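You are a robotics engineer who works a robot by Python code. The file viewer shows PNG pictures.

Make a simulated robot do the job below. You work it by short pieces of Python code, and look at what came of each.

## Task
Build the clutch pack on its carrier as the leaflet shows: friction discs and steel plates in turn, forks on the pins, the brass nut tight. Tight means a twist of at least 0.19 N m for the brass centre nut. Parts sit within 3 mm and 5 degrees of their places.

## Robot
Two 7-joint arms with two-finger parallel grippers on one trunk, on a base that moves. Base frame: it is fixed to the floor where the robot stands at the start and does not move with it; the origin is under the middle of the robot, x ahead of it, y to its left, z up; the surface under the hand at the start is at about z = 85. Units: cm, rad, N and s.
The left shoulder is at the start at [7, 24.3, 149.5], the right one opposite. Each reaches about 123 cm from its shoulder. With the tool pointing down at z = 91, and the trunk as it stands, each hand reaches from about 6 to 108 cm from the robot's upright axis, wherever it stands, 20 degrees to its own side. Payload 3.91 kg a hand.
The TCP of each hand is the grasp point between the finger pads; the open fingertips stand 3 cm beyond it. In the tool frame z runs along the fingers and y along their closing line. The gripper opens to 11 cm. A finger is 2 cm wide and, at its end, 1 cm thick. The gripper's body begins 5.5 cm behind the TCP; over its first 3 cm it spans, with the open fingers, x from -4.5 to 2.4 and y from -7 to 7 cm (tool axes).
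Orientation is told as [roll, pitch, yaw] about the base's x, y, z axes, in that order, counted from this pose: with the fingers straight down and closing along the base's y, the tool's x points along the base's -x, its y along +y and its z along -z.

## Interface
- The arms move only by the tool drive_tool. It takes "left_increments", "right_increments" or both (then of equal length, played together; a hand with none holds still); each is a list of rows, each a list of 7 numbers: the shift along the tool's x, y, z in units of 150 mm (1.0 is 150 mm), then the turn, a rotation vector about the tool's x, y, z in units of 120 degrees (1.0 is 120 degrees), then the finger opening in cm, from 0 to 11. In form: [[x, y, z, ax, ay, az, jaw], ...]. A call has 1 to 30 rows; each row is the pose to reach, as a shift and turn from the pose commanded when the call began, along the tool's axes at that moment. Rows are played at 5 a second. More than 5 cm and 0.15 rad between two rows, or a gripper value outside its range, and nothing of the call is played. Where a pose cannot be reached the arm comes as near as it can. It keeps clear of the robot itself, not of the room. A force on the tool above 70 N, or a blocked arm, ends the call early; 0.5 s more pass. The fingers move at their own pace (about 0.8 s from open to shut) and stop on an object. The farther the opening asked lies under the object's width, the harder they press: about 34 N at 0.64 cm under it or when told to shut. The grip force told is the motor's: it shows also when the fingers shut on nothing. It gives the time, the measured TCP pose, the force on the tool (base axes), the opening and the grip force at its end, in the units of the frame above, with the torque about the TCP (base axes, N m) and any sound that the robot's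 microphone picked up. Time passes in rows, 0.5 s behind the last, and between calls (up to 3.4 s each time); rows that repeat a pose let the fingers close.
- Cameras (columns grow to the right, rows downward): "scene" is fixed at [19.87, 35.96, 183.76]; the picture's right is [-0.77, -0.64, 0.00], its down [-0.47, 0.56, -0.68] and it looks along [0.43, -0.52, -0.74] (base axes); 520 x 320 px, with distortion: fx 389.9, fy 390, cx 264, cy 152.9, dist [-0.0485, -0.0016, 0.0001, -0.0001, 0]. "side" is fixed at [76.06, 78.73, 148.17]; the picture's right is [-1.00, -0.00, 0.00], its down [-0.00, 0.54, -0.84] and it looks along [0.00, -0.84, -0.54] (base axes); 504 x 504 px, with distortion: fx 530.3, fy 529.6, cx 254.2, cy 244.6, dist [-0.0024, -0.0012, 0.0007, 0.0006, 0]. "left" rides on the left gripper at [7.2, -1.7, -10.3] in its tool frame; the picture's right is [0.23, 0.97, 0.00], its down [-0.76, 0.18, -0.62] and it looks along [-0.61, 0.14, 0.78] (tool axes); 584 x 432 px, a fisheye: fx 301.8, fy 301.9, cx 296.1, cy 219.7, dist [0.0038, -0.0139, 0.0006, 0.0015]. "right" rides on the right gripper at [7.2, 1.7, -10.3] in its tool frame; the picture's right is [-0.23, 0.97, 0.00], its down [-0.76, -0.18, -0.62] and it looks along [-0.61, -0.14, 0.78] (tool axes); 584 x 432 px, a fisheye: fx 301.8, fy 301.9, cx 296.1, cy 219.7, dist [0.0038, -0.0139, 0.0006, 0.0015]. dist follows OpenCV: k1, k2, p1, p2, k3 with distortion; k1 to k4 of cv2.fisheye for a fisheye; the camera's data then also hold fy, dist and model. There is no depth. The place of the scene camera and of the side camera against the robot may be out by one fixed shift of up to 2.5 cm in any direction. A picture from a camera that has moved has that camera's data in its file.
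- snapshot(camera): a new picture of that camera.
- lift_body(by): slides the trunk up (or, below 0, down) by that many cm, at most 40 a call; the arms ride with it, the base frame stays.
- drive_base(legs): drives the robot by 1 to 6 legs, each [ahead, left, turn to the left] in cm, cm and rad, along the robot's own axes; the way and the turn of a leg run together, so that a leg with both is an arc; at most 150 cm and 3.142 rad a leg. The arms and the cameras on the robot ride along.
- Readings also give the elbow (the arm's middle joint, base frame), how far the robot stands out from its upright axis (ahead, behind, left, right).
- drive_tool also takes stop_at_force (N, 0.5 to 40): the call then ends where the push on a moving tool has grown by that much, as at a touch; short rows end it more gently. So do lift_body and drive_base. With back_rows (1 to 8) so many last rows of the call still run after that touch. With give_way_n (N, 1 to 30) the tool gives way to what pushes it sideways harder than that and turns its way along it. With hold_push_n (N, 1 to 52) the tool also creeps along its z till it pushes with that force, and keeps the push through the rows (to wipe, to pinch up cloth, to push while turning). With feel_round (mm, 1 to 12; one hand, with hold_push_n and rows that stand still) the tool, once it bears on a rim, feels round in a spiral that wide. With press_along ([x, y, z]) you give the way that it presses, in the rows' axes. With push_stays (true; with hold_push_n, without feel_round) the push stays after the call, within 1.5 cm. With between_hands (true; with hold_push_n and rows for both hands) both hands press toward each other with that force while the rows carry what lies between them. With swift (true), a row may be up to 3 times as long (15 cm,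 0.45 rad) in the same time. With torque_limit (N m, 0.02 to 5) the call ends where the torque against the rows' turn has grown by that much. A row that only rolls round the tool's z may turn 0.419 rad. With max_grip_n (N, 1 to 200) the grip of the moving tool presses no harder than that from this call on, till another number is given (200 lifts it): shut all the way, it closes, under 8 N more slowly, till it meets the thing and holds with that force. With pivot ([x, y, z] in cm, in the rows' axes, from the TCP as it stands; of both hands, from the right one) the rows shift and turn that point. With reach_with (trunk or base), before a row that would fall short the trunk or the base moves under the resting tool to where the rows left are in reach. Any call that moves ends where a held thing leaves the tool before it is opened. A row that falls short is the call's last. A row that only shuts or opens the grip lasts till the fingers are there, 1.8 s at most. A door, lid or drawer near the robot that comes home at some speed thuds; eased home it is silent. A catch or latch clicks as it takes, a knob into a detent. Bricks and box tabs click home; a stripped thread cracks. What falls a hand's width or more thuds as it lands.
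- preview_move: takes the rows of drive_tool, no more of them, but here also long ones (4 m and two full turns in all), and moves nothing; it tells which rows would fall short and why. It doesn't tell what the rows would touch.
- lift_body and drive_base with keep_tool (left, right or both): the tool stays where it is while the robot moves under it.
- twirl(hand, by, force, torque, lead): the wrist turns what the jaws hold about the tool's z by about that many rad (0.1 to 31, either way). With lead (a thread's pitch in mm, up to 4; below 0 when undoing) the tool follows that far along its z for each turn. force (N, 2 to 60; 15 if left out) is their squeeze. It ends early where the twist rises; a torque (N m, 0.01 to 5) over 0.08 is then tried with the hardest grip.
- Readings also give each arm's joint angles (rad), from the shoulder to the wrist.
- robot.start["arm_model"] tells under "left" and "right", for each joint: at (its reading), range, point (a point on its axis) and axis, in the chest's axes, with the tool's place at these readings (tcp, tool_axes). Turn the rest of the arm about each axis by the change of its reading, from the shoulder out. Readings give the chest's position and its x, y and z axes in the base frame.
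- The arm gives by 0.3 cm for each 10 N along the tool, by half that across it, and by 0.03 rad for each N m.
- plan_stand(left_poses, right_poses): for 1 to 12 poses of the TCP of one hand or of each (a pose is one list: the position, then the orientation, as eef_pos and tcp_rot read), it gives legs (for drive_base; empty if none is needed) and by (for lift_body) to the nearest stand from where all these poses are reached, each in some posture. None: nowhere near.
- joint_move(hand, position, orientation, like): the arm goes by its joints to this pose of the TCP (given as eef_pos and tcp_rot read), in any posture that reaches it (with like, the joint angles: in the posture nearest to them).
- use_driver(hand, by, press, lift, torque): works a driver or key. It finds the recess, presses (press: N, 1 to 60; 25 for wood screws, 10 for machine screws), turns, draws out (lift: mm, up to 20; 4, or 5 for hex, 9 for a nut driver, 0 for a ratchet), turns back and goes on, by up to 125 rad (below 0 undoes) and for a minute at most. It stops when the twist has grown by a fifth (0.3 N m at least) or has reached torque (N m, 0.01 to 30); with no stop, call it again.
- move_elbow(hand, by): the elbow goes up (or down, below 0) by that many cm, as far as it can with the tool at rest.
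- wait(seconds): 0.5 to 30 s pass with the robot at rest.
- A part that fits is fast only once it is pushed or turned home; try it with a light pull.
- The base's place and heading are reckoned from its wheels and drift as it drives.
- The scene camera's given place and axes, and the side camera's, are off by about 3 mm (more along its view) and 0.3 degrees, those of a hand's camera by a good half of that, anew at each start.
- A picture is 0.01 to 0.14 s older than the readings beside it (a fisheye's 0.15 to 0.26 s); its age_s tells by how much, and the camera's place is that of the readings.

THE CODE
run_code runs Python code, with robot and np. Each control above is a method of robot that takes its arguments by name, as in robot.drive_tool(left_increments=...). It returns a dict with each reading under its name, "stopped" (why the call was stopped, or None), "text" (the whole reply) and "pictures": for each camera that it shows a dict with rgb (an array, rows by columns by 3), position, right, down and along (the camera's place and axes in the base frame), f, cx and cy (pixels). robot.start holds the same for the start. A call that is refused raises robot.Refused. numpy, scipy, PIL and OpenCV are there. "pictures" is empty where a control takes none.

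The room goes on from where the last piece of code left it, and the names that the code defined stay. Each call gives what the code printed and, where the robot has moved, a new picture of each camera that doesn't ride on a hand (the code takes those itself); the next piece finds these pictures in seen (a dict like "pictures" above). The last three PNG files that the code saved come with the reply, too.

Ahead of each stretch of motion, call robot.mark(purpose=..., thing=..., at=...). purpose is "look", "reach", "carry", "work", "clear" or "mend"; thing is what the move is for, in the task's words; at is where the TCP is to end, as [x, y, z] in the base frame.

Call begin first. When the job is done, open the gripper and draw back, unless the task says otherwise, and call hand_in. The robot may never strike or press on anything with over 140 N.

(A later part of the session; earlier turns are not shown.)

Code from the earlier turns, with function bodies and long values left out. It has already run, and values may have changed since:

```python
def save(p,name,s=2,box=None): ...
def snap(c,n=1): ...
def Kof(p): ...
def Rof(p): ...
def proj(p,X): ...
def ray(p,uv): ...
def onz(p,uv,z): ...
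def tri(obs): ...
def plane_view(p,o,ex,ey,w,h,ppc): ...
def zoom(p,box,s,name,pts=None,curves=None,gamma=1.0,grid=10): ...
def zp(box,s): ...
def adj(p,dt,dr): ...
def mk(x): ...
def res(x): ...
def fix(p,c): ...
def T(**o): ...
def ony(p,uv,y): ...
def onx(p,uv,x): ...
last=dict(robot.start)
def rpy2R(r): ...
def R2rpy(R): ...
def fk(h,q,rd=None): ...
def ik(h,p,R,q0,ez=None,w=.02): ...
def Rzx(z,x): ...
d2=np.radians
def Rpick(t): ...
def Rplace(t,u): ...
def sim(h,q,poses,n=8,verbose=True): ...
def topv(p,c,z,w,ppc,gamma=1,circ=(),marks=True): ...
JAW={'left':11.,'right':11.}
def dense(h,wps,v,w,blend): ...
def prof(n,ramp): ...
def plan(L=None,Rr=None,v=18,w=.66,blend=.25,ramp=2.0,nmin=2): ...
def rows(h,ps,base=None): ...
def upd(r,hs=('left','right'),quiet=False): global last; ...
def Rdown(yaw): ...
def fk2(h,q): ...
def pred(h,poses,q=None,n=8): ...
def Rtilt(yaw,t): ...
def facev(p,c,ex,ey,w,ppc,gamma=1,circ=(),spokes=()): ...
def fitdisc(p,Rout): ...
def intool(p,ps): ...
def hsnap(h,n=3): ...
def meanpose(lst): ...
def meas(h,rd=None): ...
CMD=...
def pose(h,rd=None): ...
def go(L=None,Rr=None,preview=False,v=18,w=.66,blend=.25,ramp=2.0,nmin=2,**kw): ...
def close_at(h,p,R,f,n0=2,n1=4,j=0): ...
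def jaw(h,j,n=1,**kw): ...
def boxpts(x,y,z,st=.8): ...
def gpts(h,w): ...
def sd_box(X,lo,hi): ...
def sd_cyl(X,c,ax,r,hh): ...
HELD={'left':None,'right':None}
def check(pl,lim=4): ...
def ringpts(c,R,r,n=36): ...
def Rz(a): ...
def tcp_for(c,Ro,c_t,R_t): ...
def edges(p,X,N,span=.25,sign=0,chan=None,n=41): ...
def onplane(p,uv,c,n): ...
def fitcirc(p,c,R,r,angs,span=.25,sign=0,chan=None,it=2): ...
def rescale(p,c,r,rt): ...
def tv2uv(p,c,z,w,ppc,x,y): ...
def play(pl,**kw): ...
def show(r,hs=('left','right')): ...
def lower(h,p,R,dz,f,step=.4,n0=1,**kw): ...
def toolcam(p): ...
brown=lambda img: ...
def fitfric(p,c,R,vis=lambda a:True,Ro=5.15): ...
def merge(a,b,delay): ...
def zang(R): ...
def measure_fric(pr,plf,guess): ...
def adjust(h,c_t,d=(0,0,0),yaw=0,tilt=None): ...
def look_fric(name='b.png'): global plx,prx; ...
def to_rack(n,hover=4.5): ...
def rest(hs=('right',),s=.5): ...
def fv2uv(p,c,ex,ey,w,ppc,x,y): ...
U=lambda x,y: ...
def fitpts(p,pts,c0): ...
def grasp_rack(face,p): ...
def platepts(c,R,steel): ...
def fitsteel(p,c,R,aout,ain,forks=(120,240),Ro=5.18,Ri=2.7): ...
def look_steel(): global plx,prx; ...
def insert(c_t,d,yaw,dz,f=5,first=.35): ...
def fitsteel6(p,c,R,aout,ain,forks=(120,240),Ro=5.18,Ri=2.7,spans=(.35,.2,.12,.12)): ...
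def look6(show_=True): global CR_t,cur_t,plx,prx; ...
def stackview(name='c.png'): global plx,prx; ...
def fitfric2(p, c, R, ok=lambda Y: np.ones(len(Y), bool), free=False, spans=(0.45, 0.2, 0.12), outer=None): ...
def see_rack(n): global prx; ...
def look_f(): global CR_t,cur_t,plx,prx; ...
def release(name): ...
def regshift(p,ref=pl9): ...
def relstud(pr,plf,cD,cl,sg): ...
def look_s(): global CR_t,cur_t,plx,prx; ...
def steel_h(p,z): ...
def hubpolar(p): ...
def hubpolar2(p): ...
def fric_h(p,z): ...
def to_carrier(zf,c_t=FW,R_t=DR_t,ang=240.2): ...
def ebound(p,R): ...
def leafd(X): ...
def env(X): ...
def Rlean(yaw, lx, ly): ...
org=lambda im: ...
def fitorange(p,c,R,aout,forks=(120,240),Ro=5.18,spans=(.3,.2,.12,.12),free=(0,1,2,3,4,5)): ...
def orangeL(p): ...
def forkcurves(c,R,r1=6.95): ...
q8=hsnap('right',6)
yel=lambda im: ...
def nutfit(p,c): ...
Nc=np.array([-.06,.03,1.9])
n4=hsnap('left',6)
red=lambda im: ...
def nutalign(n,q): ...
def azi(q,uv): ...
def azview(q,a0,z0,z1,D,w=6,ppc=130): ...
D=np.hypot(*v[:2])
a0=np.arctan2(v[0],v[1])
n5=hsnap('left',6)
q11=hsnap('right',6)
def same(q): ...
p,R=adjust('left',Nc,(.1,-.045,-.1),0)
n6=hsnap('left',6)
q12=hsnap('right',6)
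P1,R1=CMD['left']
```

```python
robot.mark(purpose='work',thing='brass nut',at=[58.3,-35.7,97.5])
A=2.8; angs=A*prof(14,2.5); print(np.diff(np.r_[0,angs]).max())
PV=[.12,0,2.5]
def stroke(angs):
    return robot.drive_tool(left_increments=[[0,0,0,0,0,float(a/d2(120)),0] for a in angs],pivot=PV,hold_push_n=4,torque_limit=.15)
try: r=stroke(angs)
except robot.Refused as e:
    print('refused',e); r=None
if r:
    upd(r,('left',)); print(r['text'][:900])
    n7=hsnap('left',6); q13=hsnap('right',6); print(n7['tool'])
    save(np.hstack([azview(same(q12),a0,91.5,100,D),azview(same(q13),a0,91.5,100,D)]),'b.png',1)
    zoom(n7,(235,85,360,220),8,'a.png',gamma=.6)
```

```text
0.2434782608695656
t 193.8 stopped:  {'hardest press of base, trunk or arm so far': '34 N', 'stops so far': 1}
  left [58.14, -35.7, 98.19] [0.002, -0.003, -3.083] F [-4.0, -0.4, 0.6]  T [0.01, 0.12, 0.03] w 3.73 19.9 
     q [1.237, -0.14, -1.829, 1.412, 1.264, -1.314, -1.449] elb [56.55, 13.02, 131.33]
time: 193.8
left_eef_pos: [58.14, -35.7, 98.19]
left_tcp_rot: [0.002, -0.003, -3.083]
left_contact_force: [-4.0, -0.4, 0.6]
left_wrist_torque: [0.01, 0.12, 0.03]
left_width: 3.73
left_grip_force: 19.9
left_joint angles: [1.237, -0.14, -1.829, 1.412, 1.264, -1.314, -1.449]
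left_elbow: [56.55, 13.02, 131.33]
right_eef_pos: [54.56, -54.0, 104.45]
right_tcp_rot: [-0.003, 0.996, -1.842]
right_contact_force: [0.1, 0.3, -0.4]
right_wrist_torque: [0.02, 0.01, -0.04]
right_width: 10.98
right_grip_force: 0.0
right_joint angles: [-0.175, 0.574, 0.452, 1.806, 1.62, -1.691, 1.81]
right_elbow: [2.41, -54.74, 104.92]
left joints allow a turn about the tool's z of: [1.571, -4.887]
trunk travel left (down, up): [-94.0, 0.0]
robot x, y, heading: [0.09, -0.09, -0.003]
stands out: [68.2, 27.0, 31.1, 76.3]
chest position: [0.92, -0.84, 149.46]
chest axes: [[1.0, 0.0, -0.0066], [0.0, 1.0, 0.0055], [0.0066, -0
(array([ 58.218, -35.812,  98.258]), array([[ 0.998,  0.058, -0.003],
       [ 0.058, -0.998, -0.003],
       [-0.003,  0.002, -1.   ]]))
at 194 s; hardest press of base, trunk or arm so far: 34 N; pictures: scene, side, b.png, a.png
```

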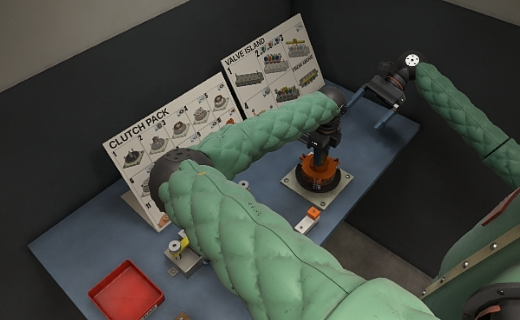

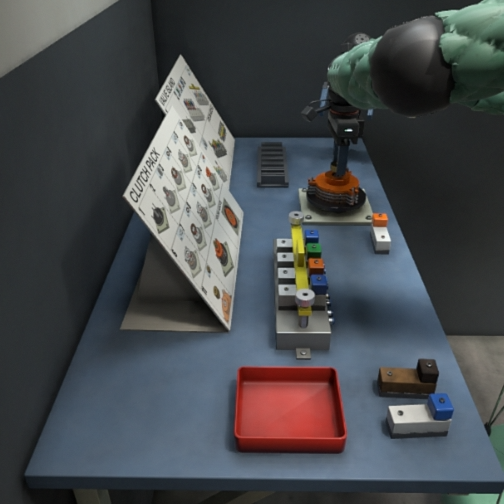

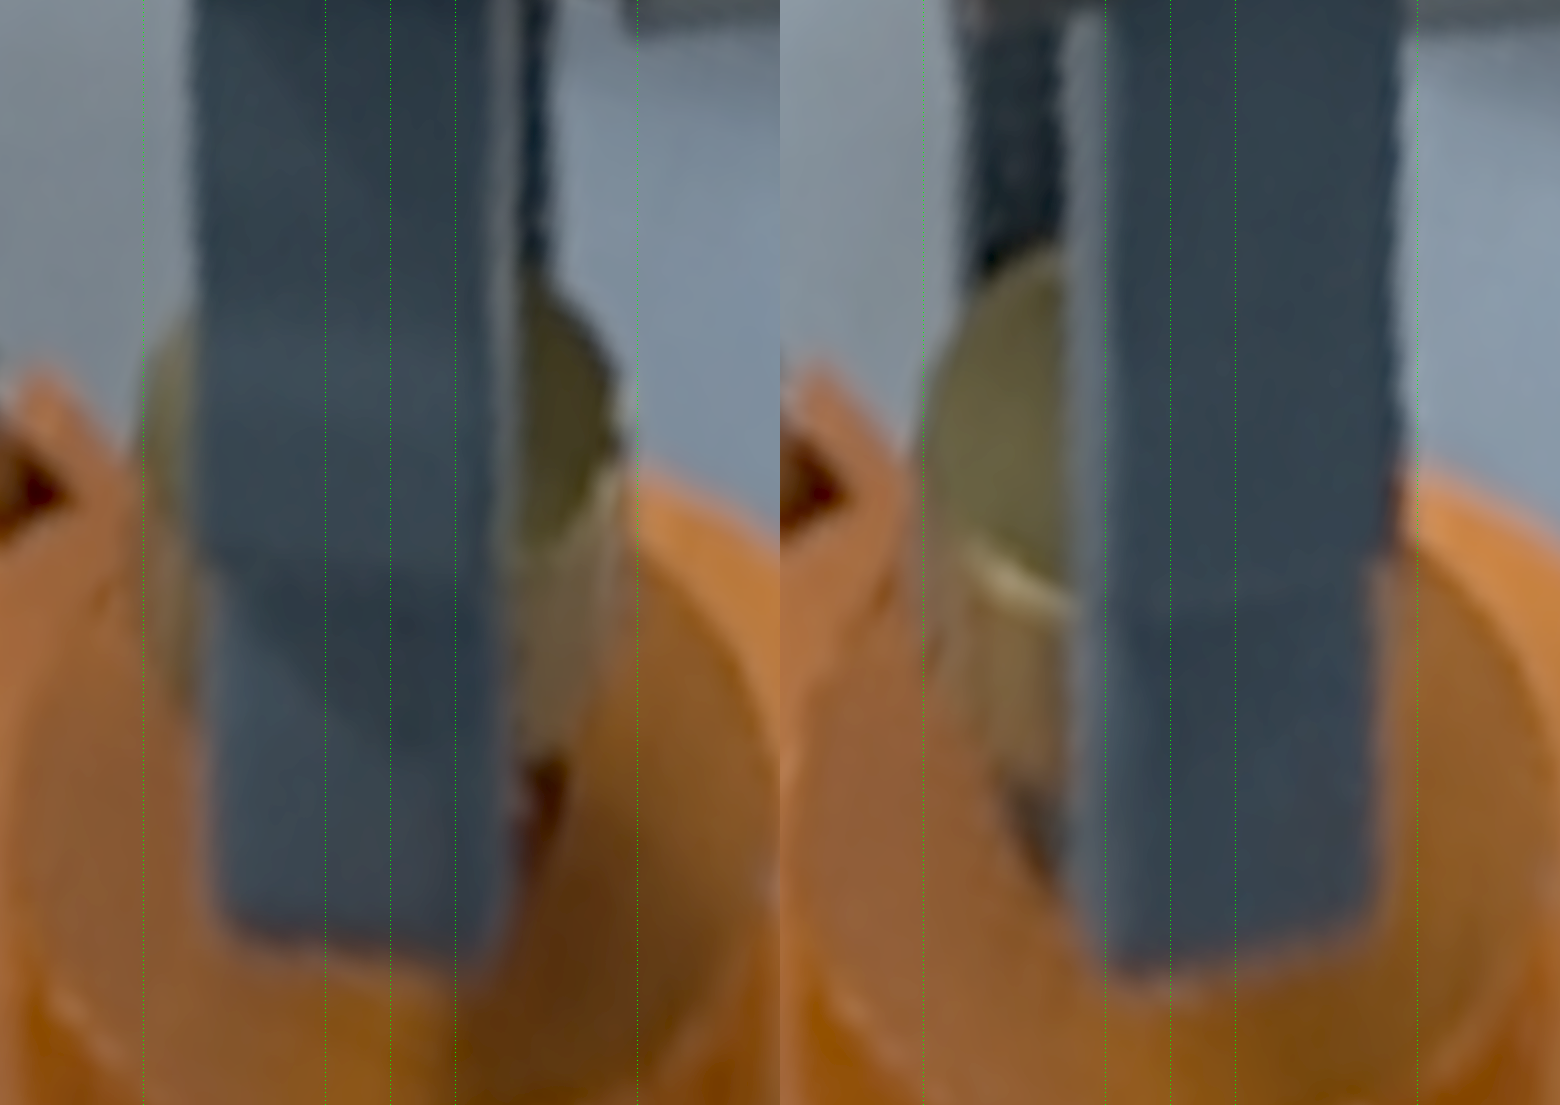

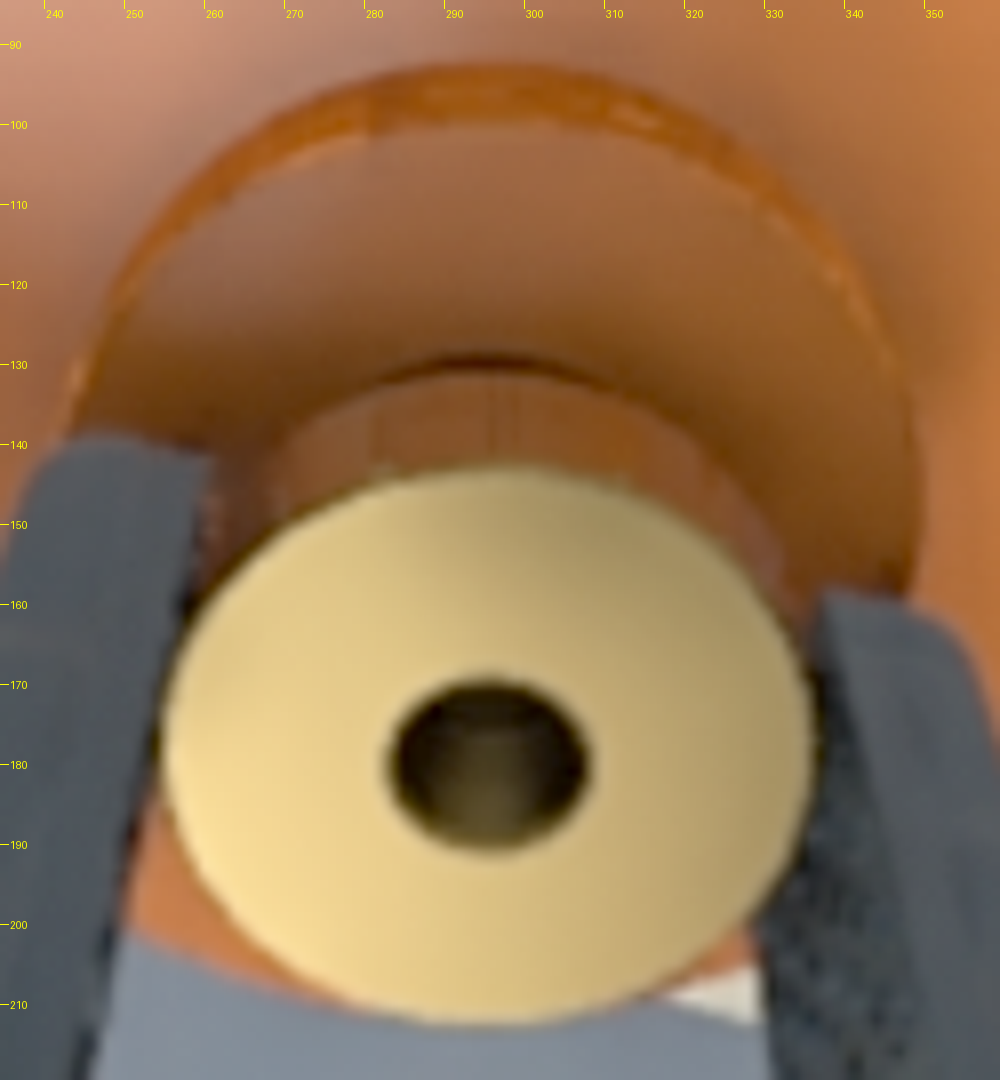

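```python
CMD['left']=(np.array([58.145,-35.53,98.2]),Rz(-np.degrees(A))@R1); JAW['left']=0
Pc,Rc=CMD['left']; s=prof(8,2)
ps=[(Pc,Rc,4.6)]+[(Pc+np.array([.09,0,0])*x,Rz(np.degrees(2.0)*x)@Rc,4.6) for x in s]
try: r=play({'left':ps})
except robot.Refused as e:
    print('refused',e)
    ps=[(Pc,Rc,4.6),(Pc+[.09,0,0],Rz(np.degrees(.14))@Rc,4.6)]+[(Pc+[.09,0,0],Rz(np.degrees(x))@Rc,4.6) for x in (.42,.75,1.08,1.41,1.72,1.92,2.0)]
    r=play({'left':ps})
n8=hsnap('left',6); q14=hsnap('right',6); print(n8['tool'])
save(np.hstack([azview(same(q13),a0,91.5,100,D),azview(same(q14),a0,91.5,100,D)]),'b.png',1)
zoom(n8,(235,85,360,220),8,'a.png',gamma=.6)
zoom(snap('side',6),(315,145,365,195),16,'c.png',gamma=.6)
```

```text
t 196.6 stopped:  {'hardest press of base, trunk or arm so far': '34 N', 'stops so far': 1}
  left [58.28, -35.67, 98.1] [0.003, 0.0, -1.075] F [0.3, -0.4, 0.4]  T [-0.01, 0.02, 0.0] w 4.62 0.1 
     q [1.065, -0.113, -1.635, 1.407, 1.066, -1.487, 0.482] elb [53.42, 14.28, 123.33]
(array([ 58.262, -35.868,  97.948]), array([[-0.475,  0.88 ,  0.003],
       [ 0.88 ,  0.475,  0.001],
       [-0.   ,  0.003, -1.   ]]))
at 197 s; hardest press of base, trunk or arm so far: 34 N; pictures: scene, side, b.png, a.png, c.png
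```

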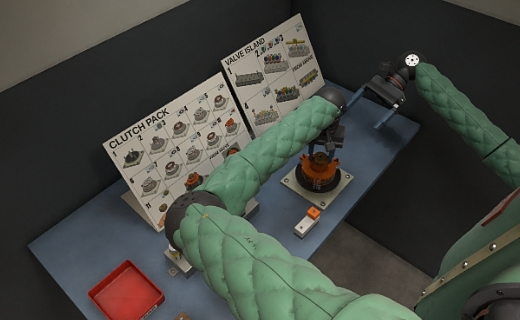

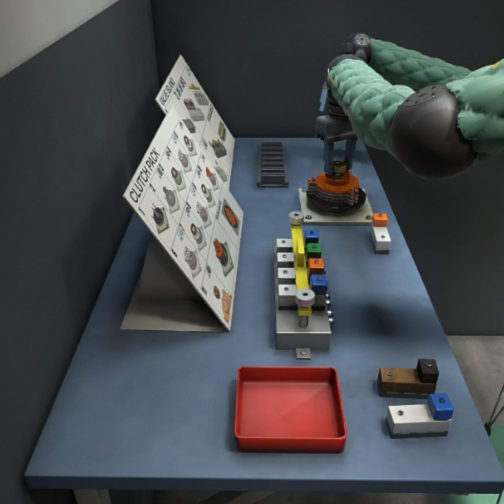

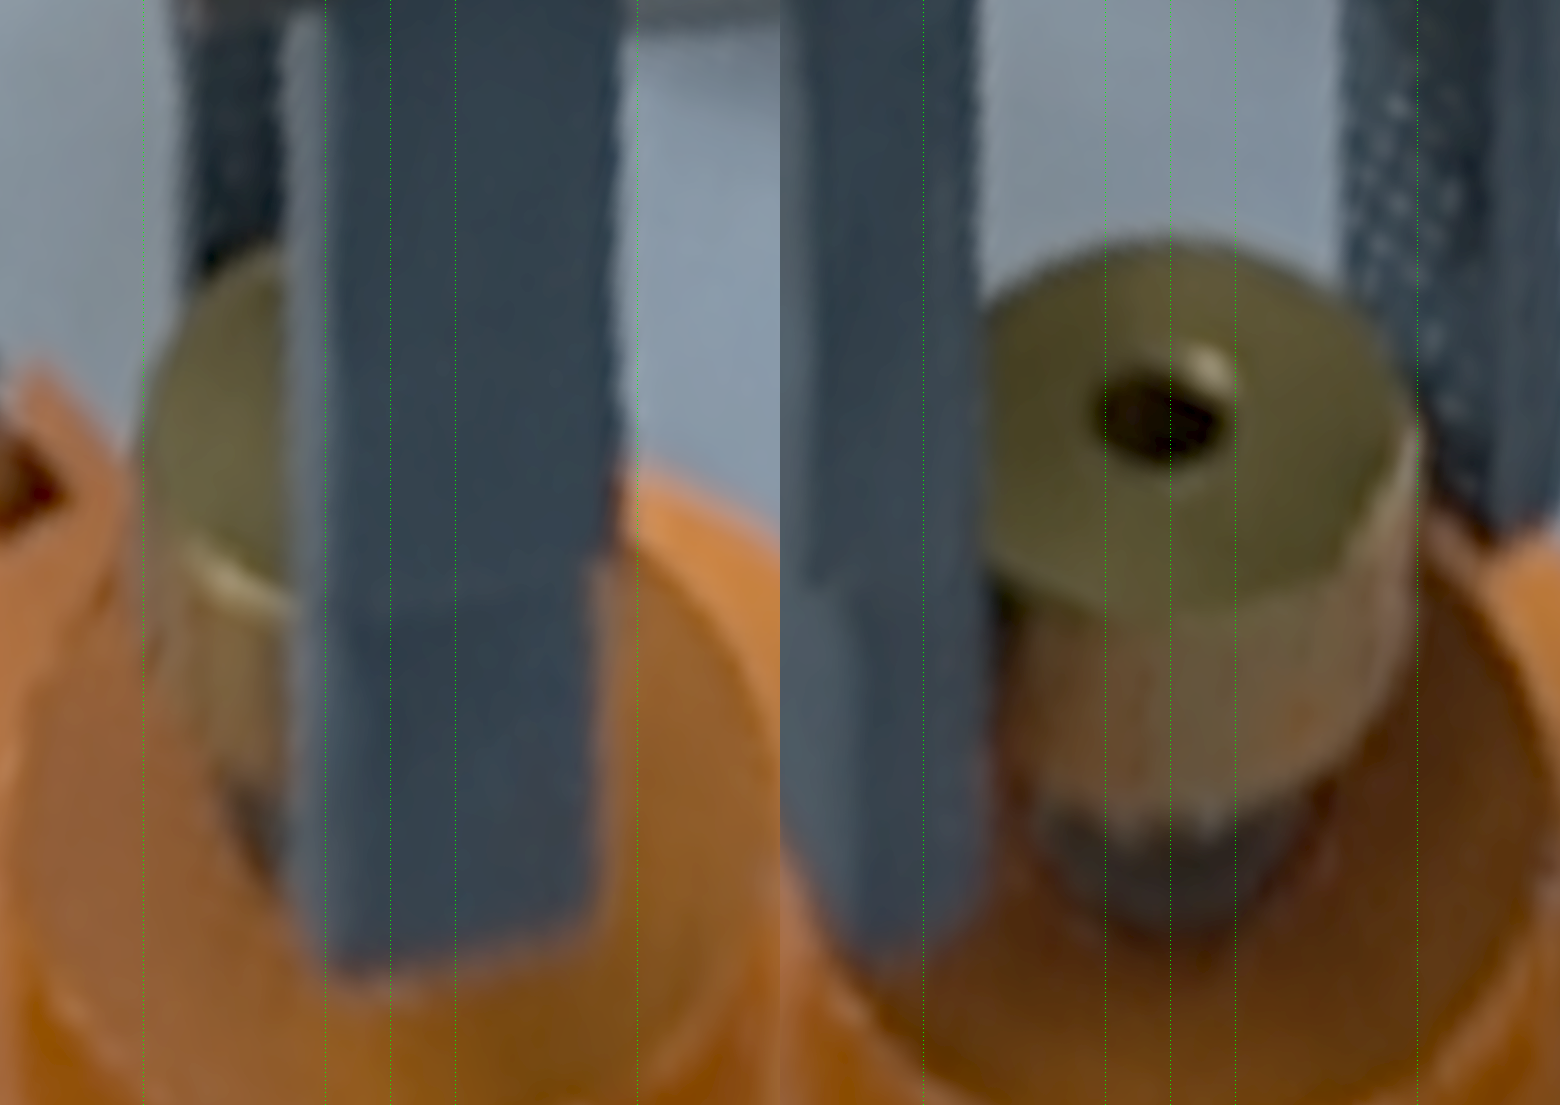

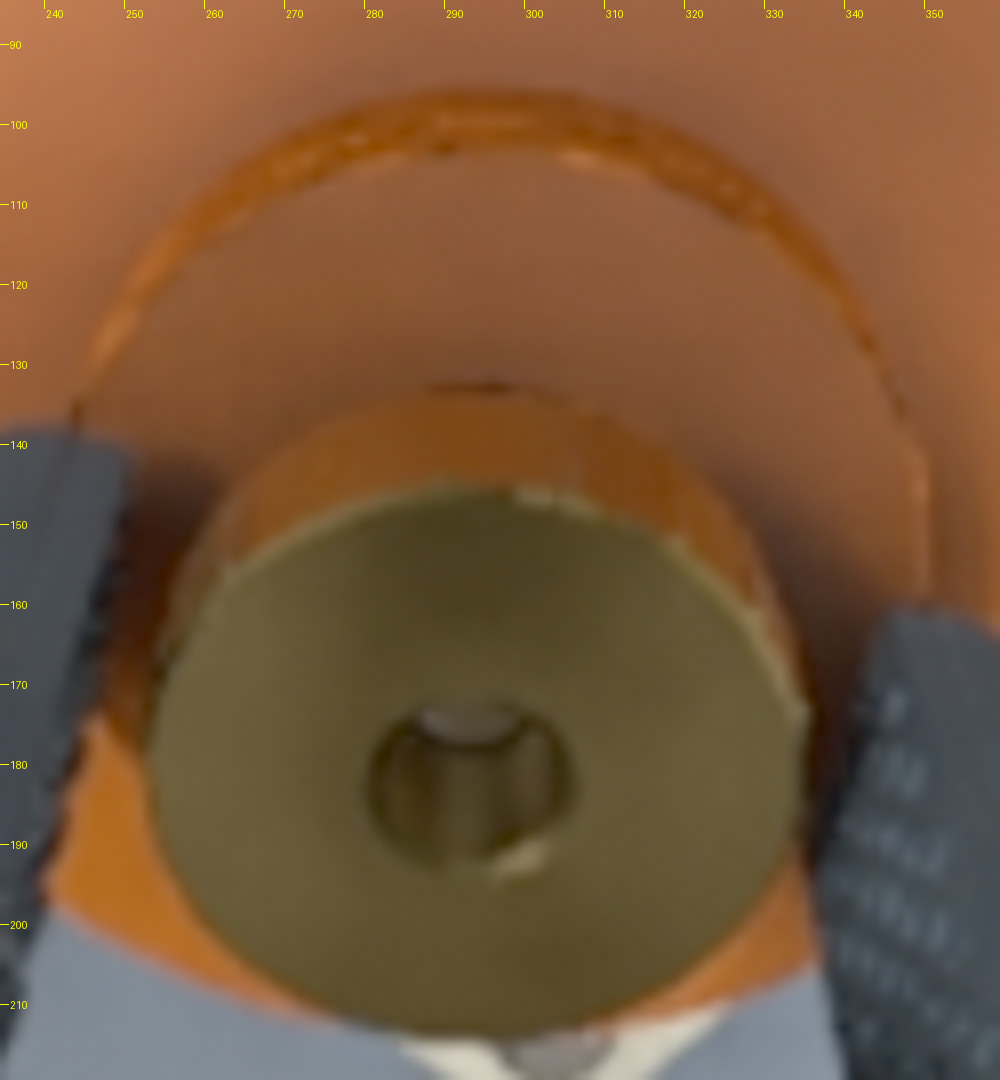

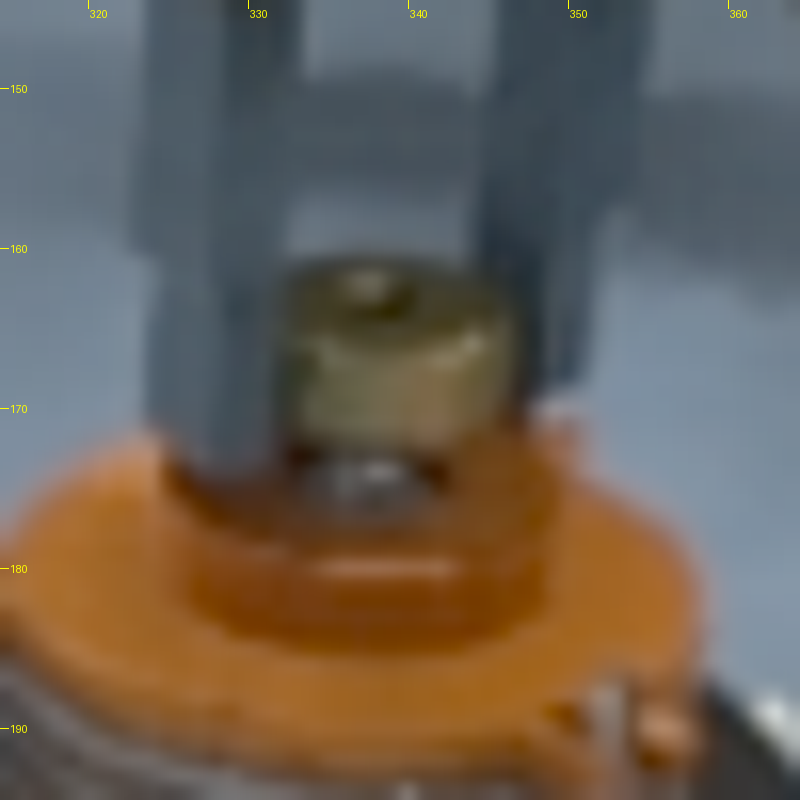

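```python
r=robot.twirl(hand='left',by=6.28,force=15,torque=.28,lead=1.5)
upd(r,('left',)); print(r['text'][-900:])
CMD['left']=meas('left'); JAW['left']=r['left_width']
n9=hsnap('left',6); q15=hsnap('right',6); print(n9['tool'])
save(np.hstack([azview(same(q14),a0,91.5,100,D),azview(same(q15),a0,91.5,100,D)]),'b.png',1)
zoom(n9,(235,85,360,220),8,'a.png',gamma=.6)
zoom(snap('side',6),(315,145,365,195),16,'c.png',gamma=.6)
```

```text
t 209.8 stopped:  {'hardest press of base, trunk or arm so far': '34 N', 'stops so far': 1, 'fingers rolled': 6.283, 'strokes': 3}
  left [58.18, -35.79, 98.08] [0.001, -0.002, 2.06] F [-0.4, -0.4, 0.2] [0.6, 1.32, 0.96] T [0.01, 0.02, -0.02] w 5.76 0.0 
     q [1.18, -0.129, -1.768, 1.403, 1.201, -1.374, -2.615] elb [55.79, 13.47, 128.71]
left_mean force: [0.6, 1.32, 0.96]
left_wrist_torque: [0.01, 0.02, -0.02]
left_width: 5.76
left_grip_force: 0.0
left_joint angles: [1.18, -0.129, -1.768, 1.403, 1.201, -1.374, -2.615]
left_elbow: [55.79, 13.47, 128.71]
right_eef_pos: [54.56, -54.04, 104.43]
right_tcp_rot: [-0.004, 0.995, -1.846]
right_contact_force: [0.2, 0.1, 0.5]
right_mean force: [-0.14, -0.15, -0.05]
right_wrist_torque: [0.0, 0.01, 0.02]
right_width: 10.98
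right_grip_force: 0.0
right_joint angles: [-0.176, 0.574, 0.454, 1.806, 1.62, -1.691, 1.808]
right_elbow: [2.54, -55.11, 105.28]
trunk travel left (down, up): [-94.0, 0.0]
robot x, y, heading: [0.09, -0.09, -0.003]
stands out: [66.8, 27.0, 31.1, 76.3]
chest position: [1.2, -0.79, 149.53]
chest axes: [[1.0, -0.0002, -0.007], [0.0002, 1.0, 0.0055], [0.007, -0.0055, 1.0]]
hardest press of base, trunk or arm so far: 34 N
stops so far: 1
fingers rolled: 6.283
strokes: 3
(array([ 58.333, -35.768,  97.957]), array([[ 0.467, -0.884, -0.004],
       [-0.884, -0.467,  0.004],
       [-0.005,  0.001, -1.   ]]))
at 210 s; hardest press of base, trunk or arm so far: 34 N; pictures: scene, side, b.png, a.png, c.png
```

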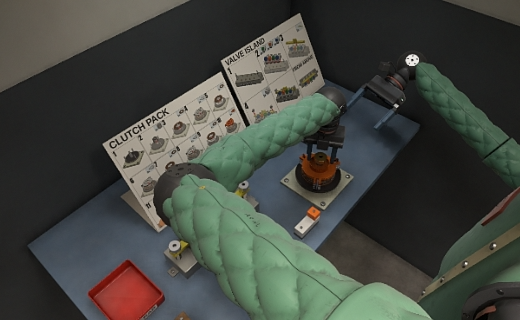

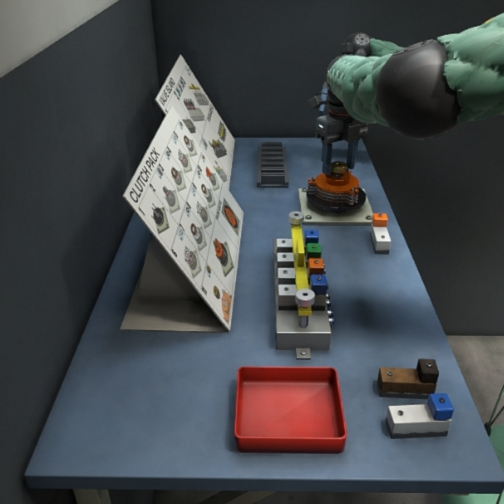

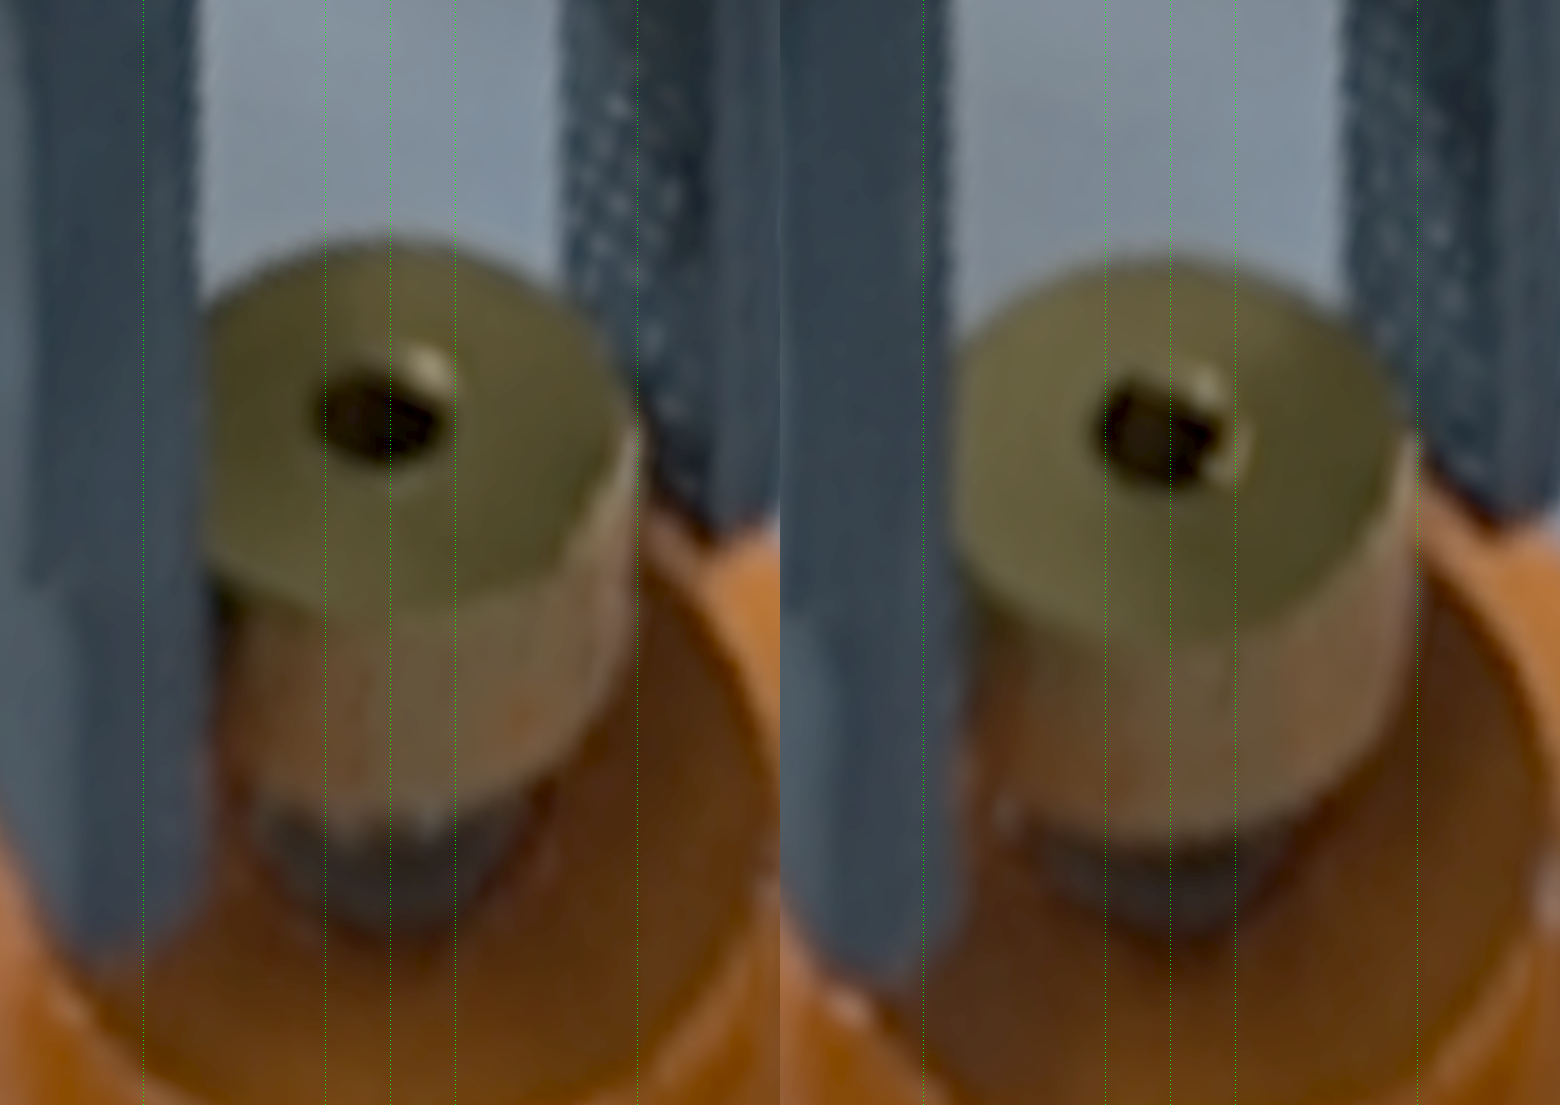

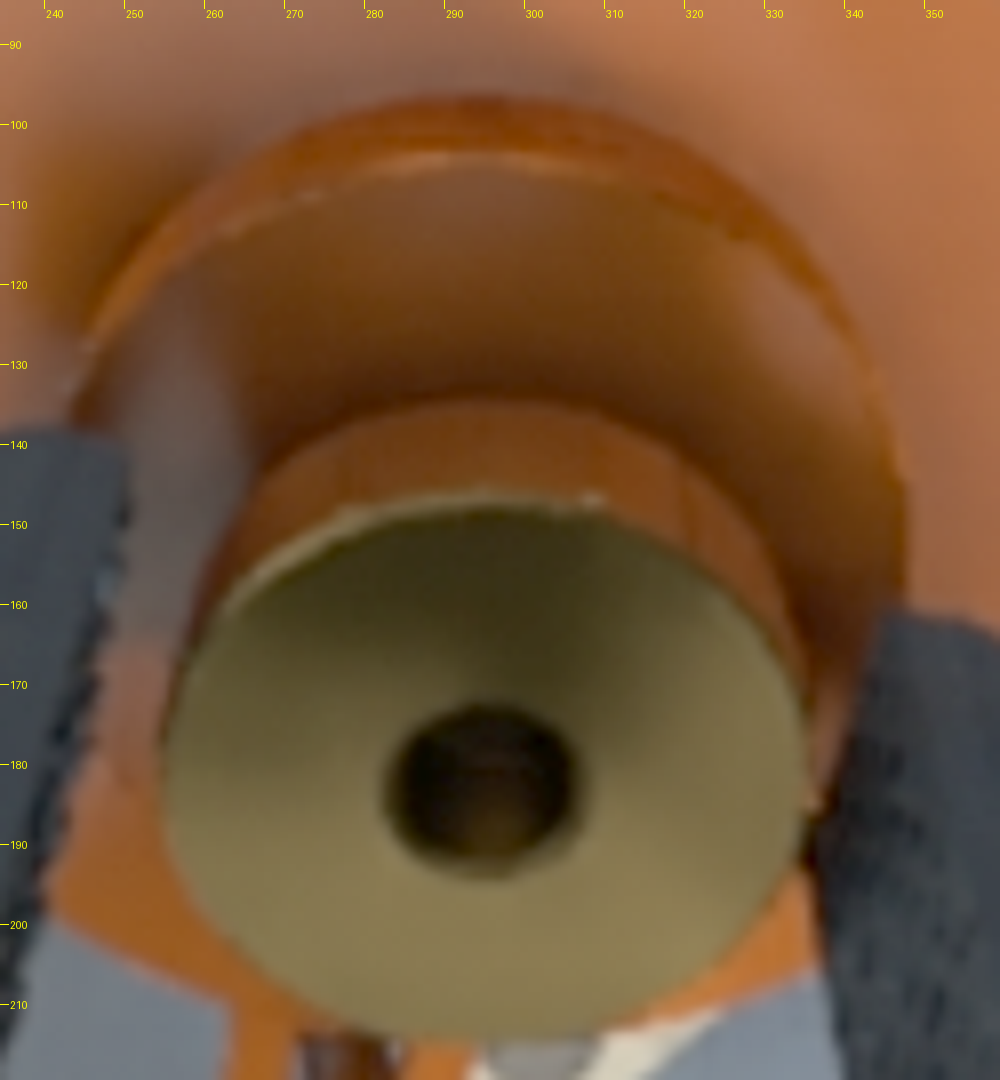

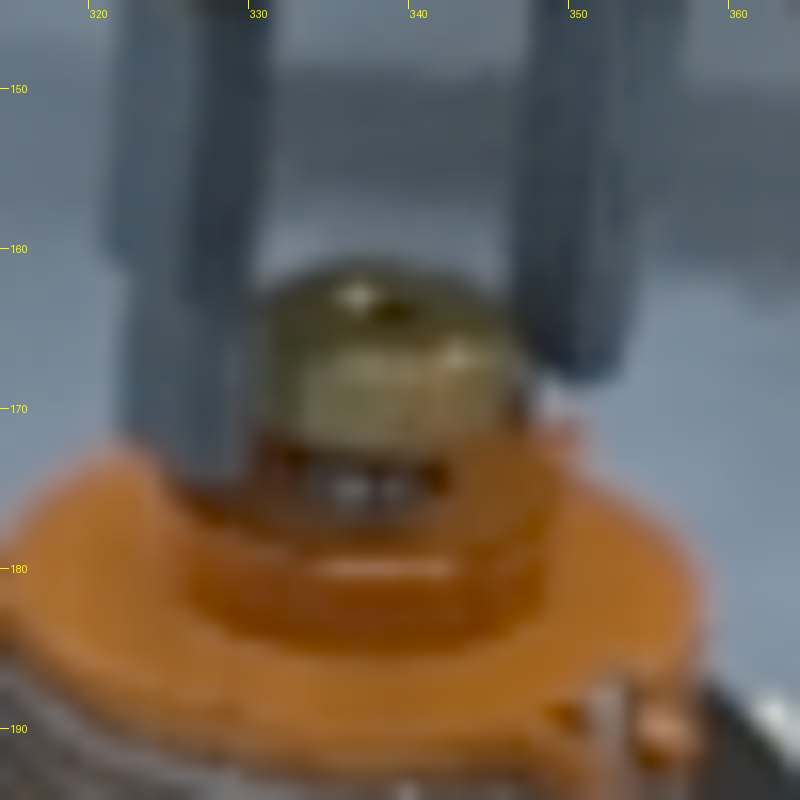

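```python
r=robot.twirl(hand='left',by=31,force=15,torque=.28,lead=1.5)
upd(r,('left',)); print(r['stopped']); print(r['text'][-400:])
CMD['left']=meas('left'); JAW['left']=r['left_width']
n10=hsnap('left',6); q16=hsnap('right',6); print(n10['tool'])
save(np.hstack([azview(same(q15),a0,91.5,100,D),azview(same(q16),a0,91.5,100,D)]),'b.png',1)
zoom(n10,(235,85,360,220),8,'a.png',gamma=.6)
zoom(snap('side',6),(315,145,365,195),16,'c.png',gamma=.6)
```

```text
t 273.2 stopped: the twist at the wrist rose to the torque asked for {'hardest press of base, trunk or arm so far': '34 N', 'stops so far': 1, 'fingers rolled': 16.249, 'strokes': 9}
  left [58.23, -35.73, 98.18] [-0.002, 0.013, -0.607] F [-0.4, 0.5, -0.5] [-1.02, 0.43, -0.41] T [0.03, 0.03, 0.01] w 5.7 0.0 
     q [1.068, -0.113, -1.632, 1.405, 1.082, -1.494, 0.948] elb [53.46, 14.26, 123.73]
the twist at the wrist rose to the torque asked for
unk travel left (down, up): [-94.0, 0.0]
robot x, y, heading: [0.09, -0.09, -0.003]
stands out: [65.6, 27.0, 31.0, 76.3]
chest position: [1.0, -0.81, 149.43]
chest axes: [[1.0, 0.0001, -0.007], [-0.0001, 1.0, 0.0055], [0.007, -0.0055, 1.0]]
hardest press of base, trunk or arm so far: 34 N
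stops so far: 1
fingers rolled: 16.249
strokes: 9
stopped: the twist at the wrist rose to the torque asked for
(array([ 58.124, -35.671,  98.216]), array([[-0.821,  0.571, -0.01 ],
       [ 0.571,  0.821,  0.009],
       [ 0.013,  0.001, -1.   ]]))
at 273 s; hardest press of base, trunk or arm so far: 34 N; pictures: scene, side, b.png, a.png, c.png
```

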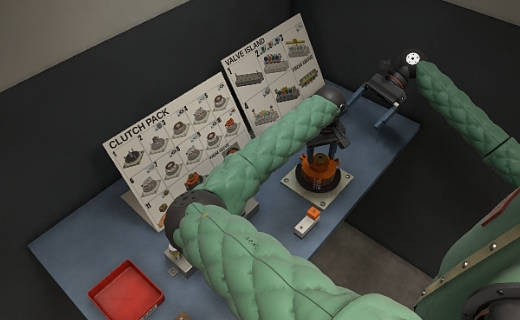

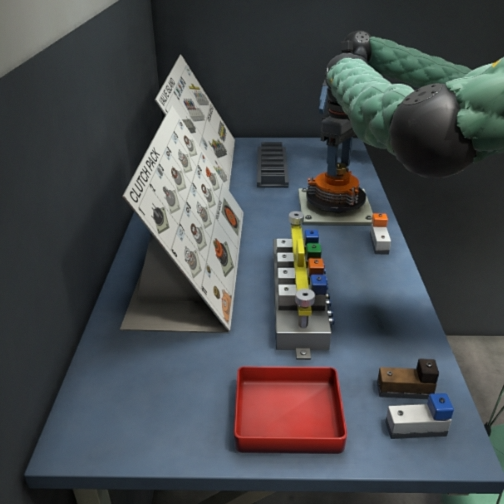

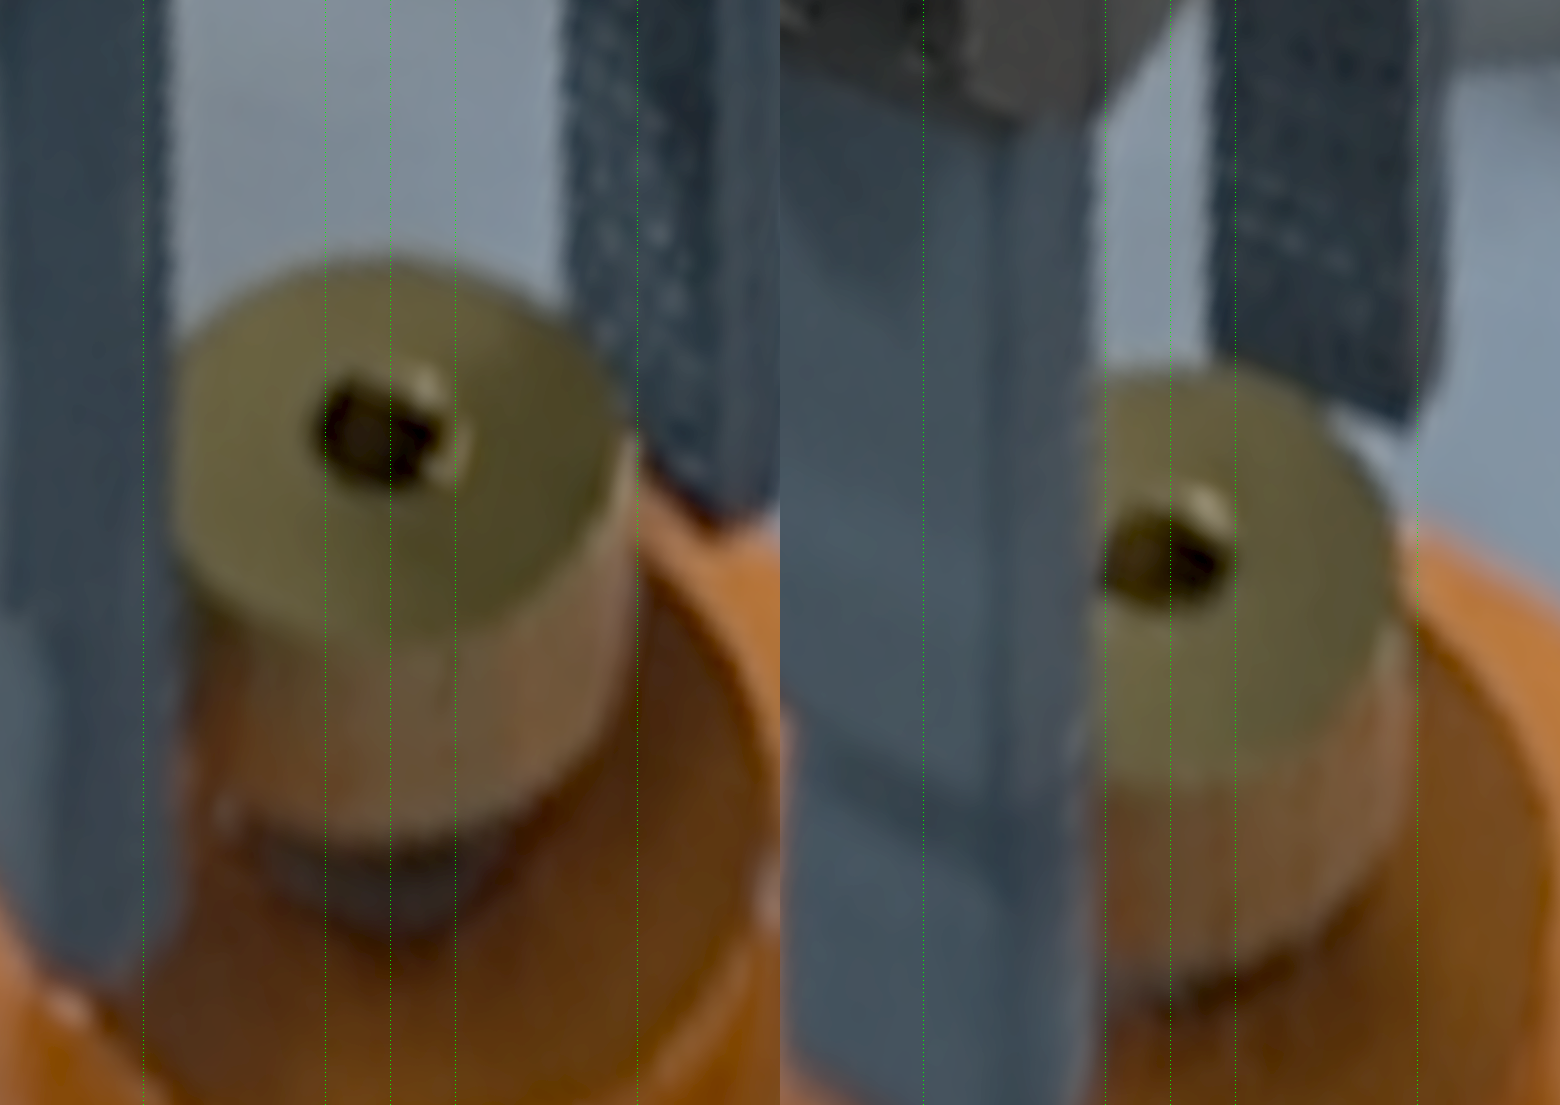

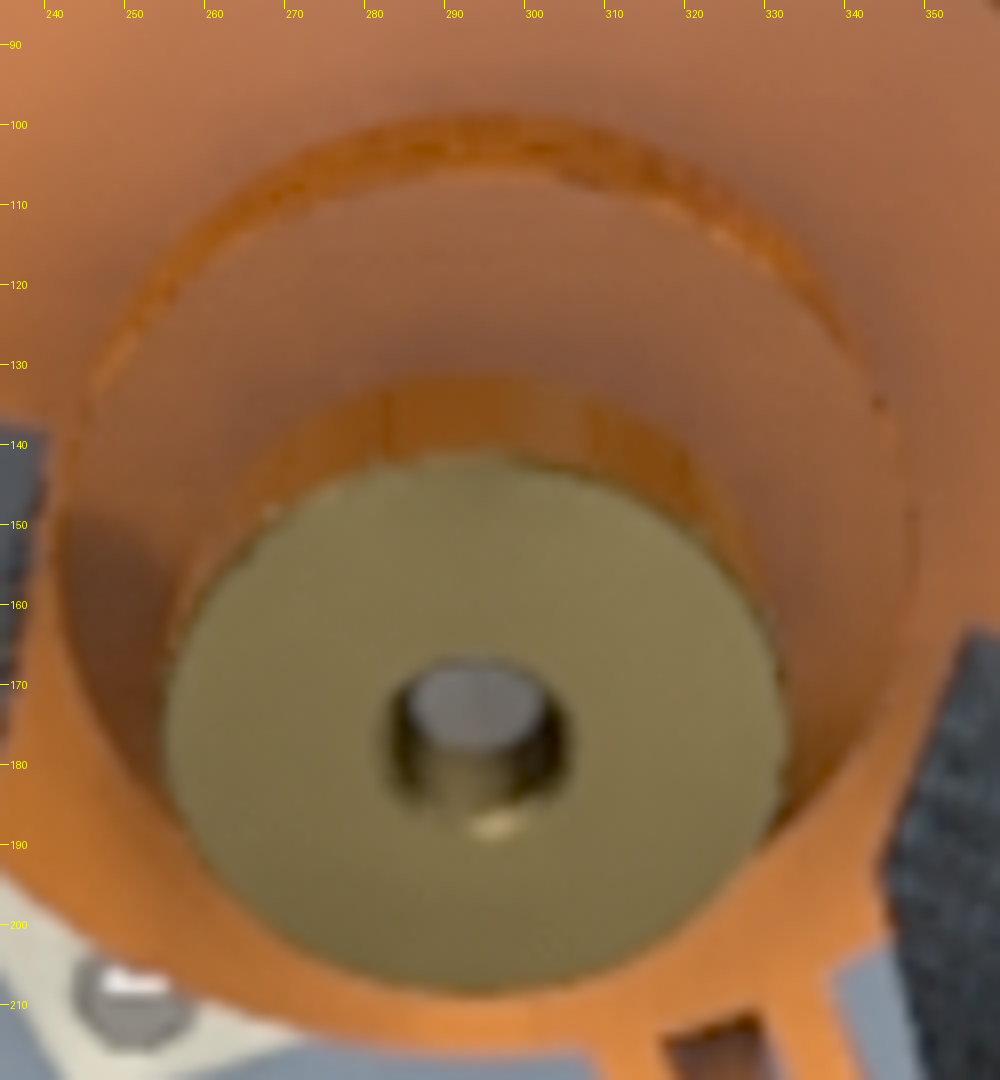

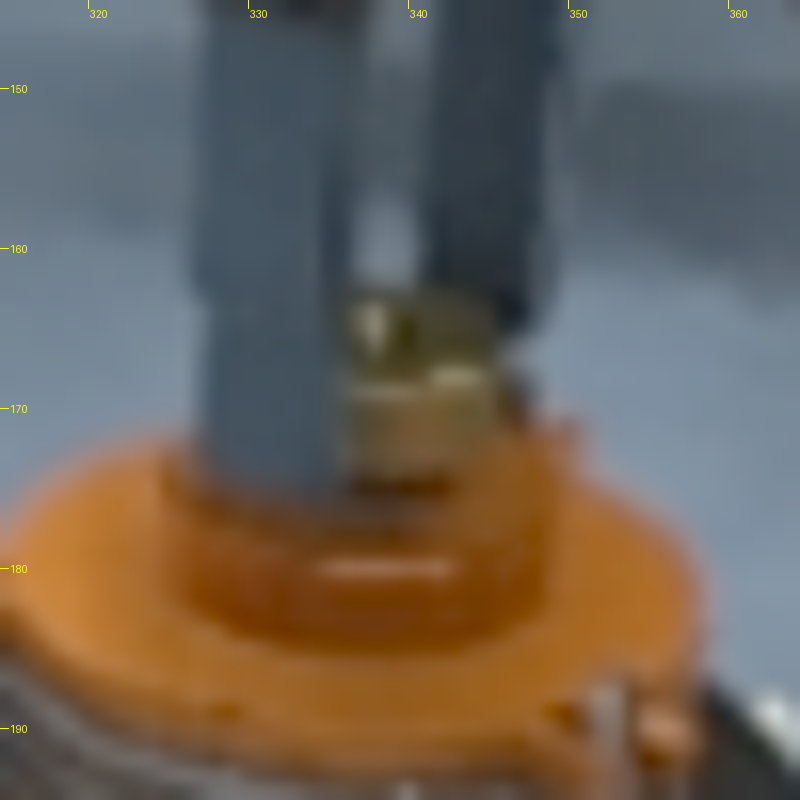

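```python
print(q16['tool'],q15['tool'][0]); show(last['raw'],('right',))
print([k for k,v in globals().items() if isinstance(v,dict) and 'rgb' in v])
sc=snap('scene',12); sd=snap('side',12)
A=[np.array(zoom(n4,(520,255,584,335),10,None,gamma=.9)),np.array(zoom(sc,(140,160,220,240),10,None,gamma=.9))]
save(np.hstack(A),'a.png',1)
zoom(sd,(318,152,358,192),24,'b.png',gamma=.6)
save(q16,'c.png',2)
```

```text
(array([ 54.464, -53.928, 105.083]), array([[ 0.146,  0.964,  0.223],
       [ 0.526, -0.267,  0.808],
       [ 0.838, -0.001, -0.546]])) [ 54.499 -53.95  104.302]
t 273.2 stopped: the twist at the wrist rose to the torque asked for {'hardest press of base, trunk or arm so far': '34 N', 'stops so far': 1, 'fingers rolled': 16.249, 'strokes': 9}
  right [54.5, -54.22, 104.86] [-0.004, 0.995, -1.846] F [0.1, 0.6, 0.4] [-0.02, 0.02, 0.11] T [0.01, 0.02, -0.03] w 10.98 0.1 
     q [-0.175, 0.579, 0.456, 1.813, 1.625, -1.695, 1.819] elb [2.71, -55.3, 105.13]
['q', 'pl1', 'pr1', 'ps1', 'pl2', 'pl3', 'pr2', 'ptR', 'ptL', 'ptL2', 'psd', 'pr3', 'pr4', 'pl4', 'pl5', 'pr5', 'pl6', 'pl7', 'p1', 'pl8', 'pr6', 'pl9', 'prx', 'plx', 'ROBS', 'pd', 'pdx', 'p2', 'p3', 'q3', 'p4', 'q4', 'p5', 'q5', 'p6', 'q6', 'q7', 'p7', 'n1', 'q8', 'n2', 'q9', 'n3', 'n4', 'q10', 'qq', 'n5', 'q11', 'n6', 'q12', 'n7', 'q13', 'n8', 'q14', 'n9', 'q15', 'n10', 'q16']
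at 273 s; hardest press of base, trunk or arm so far: 34 N; pictures: a.png, b.png, c.png
```

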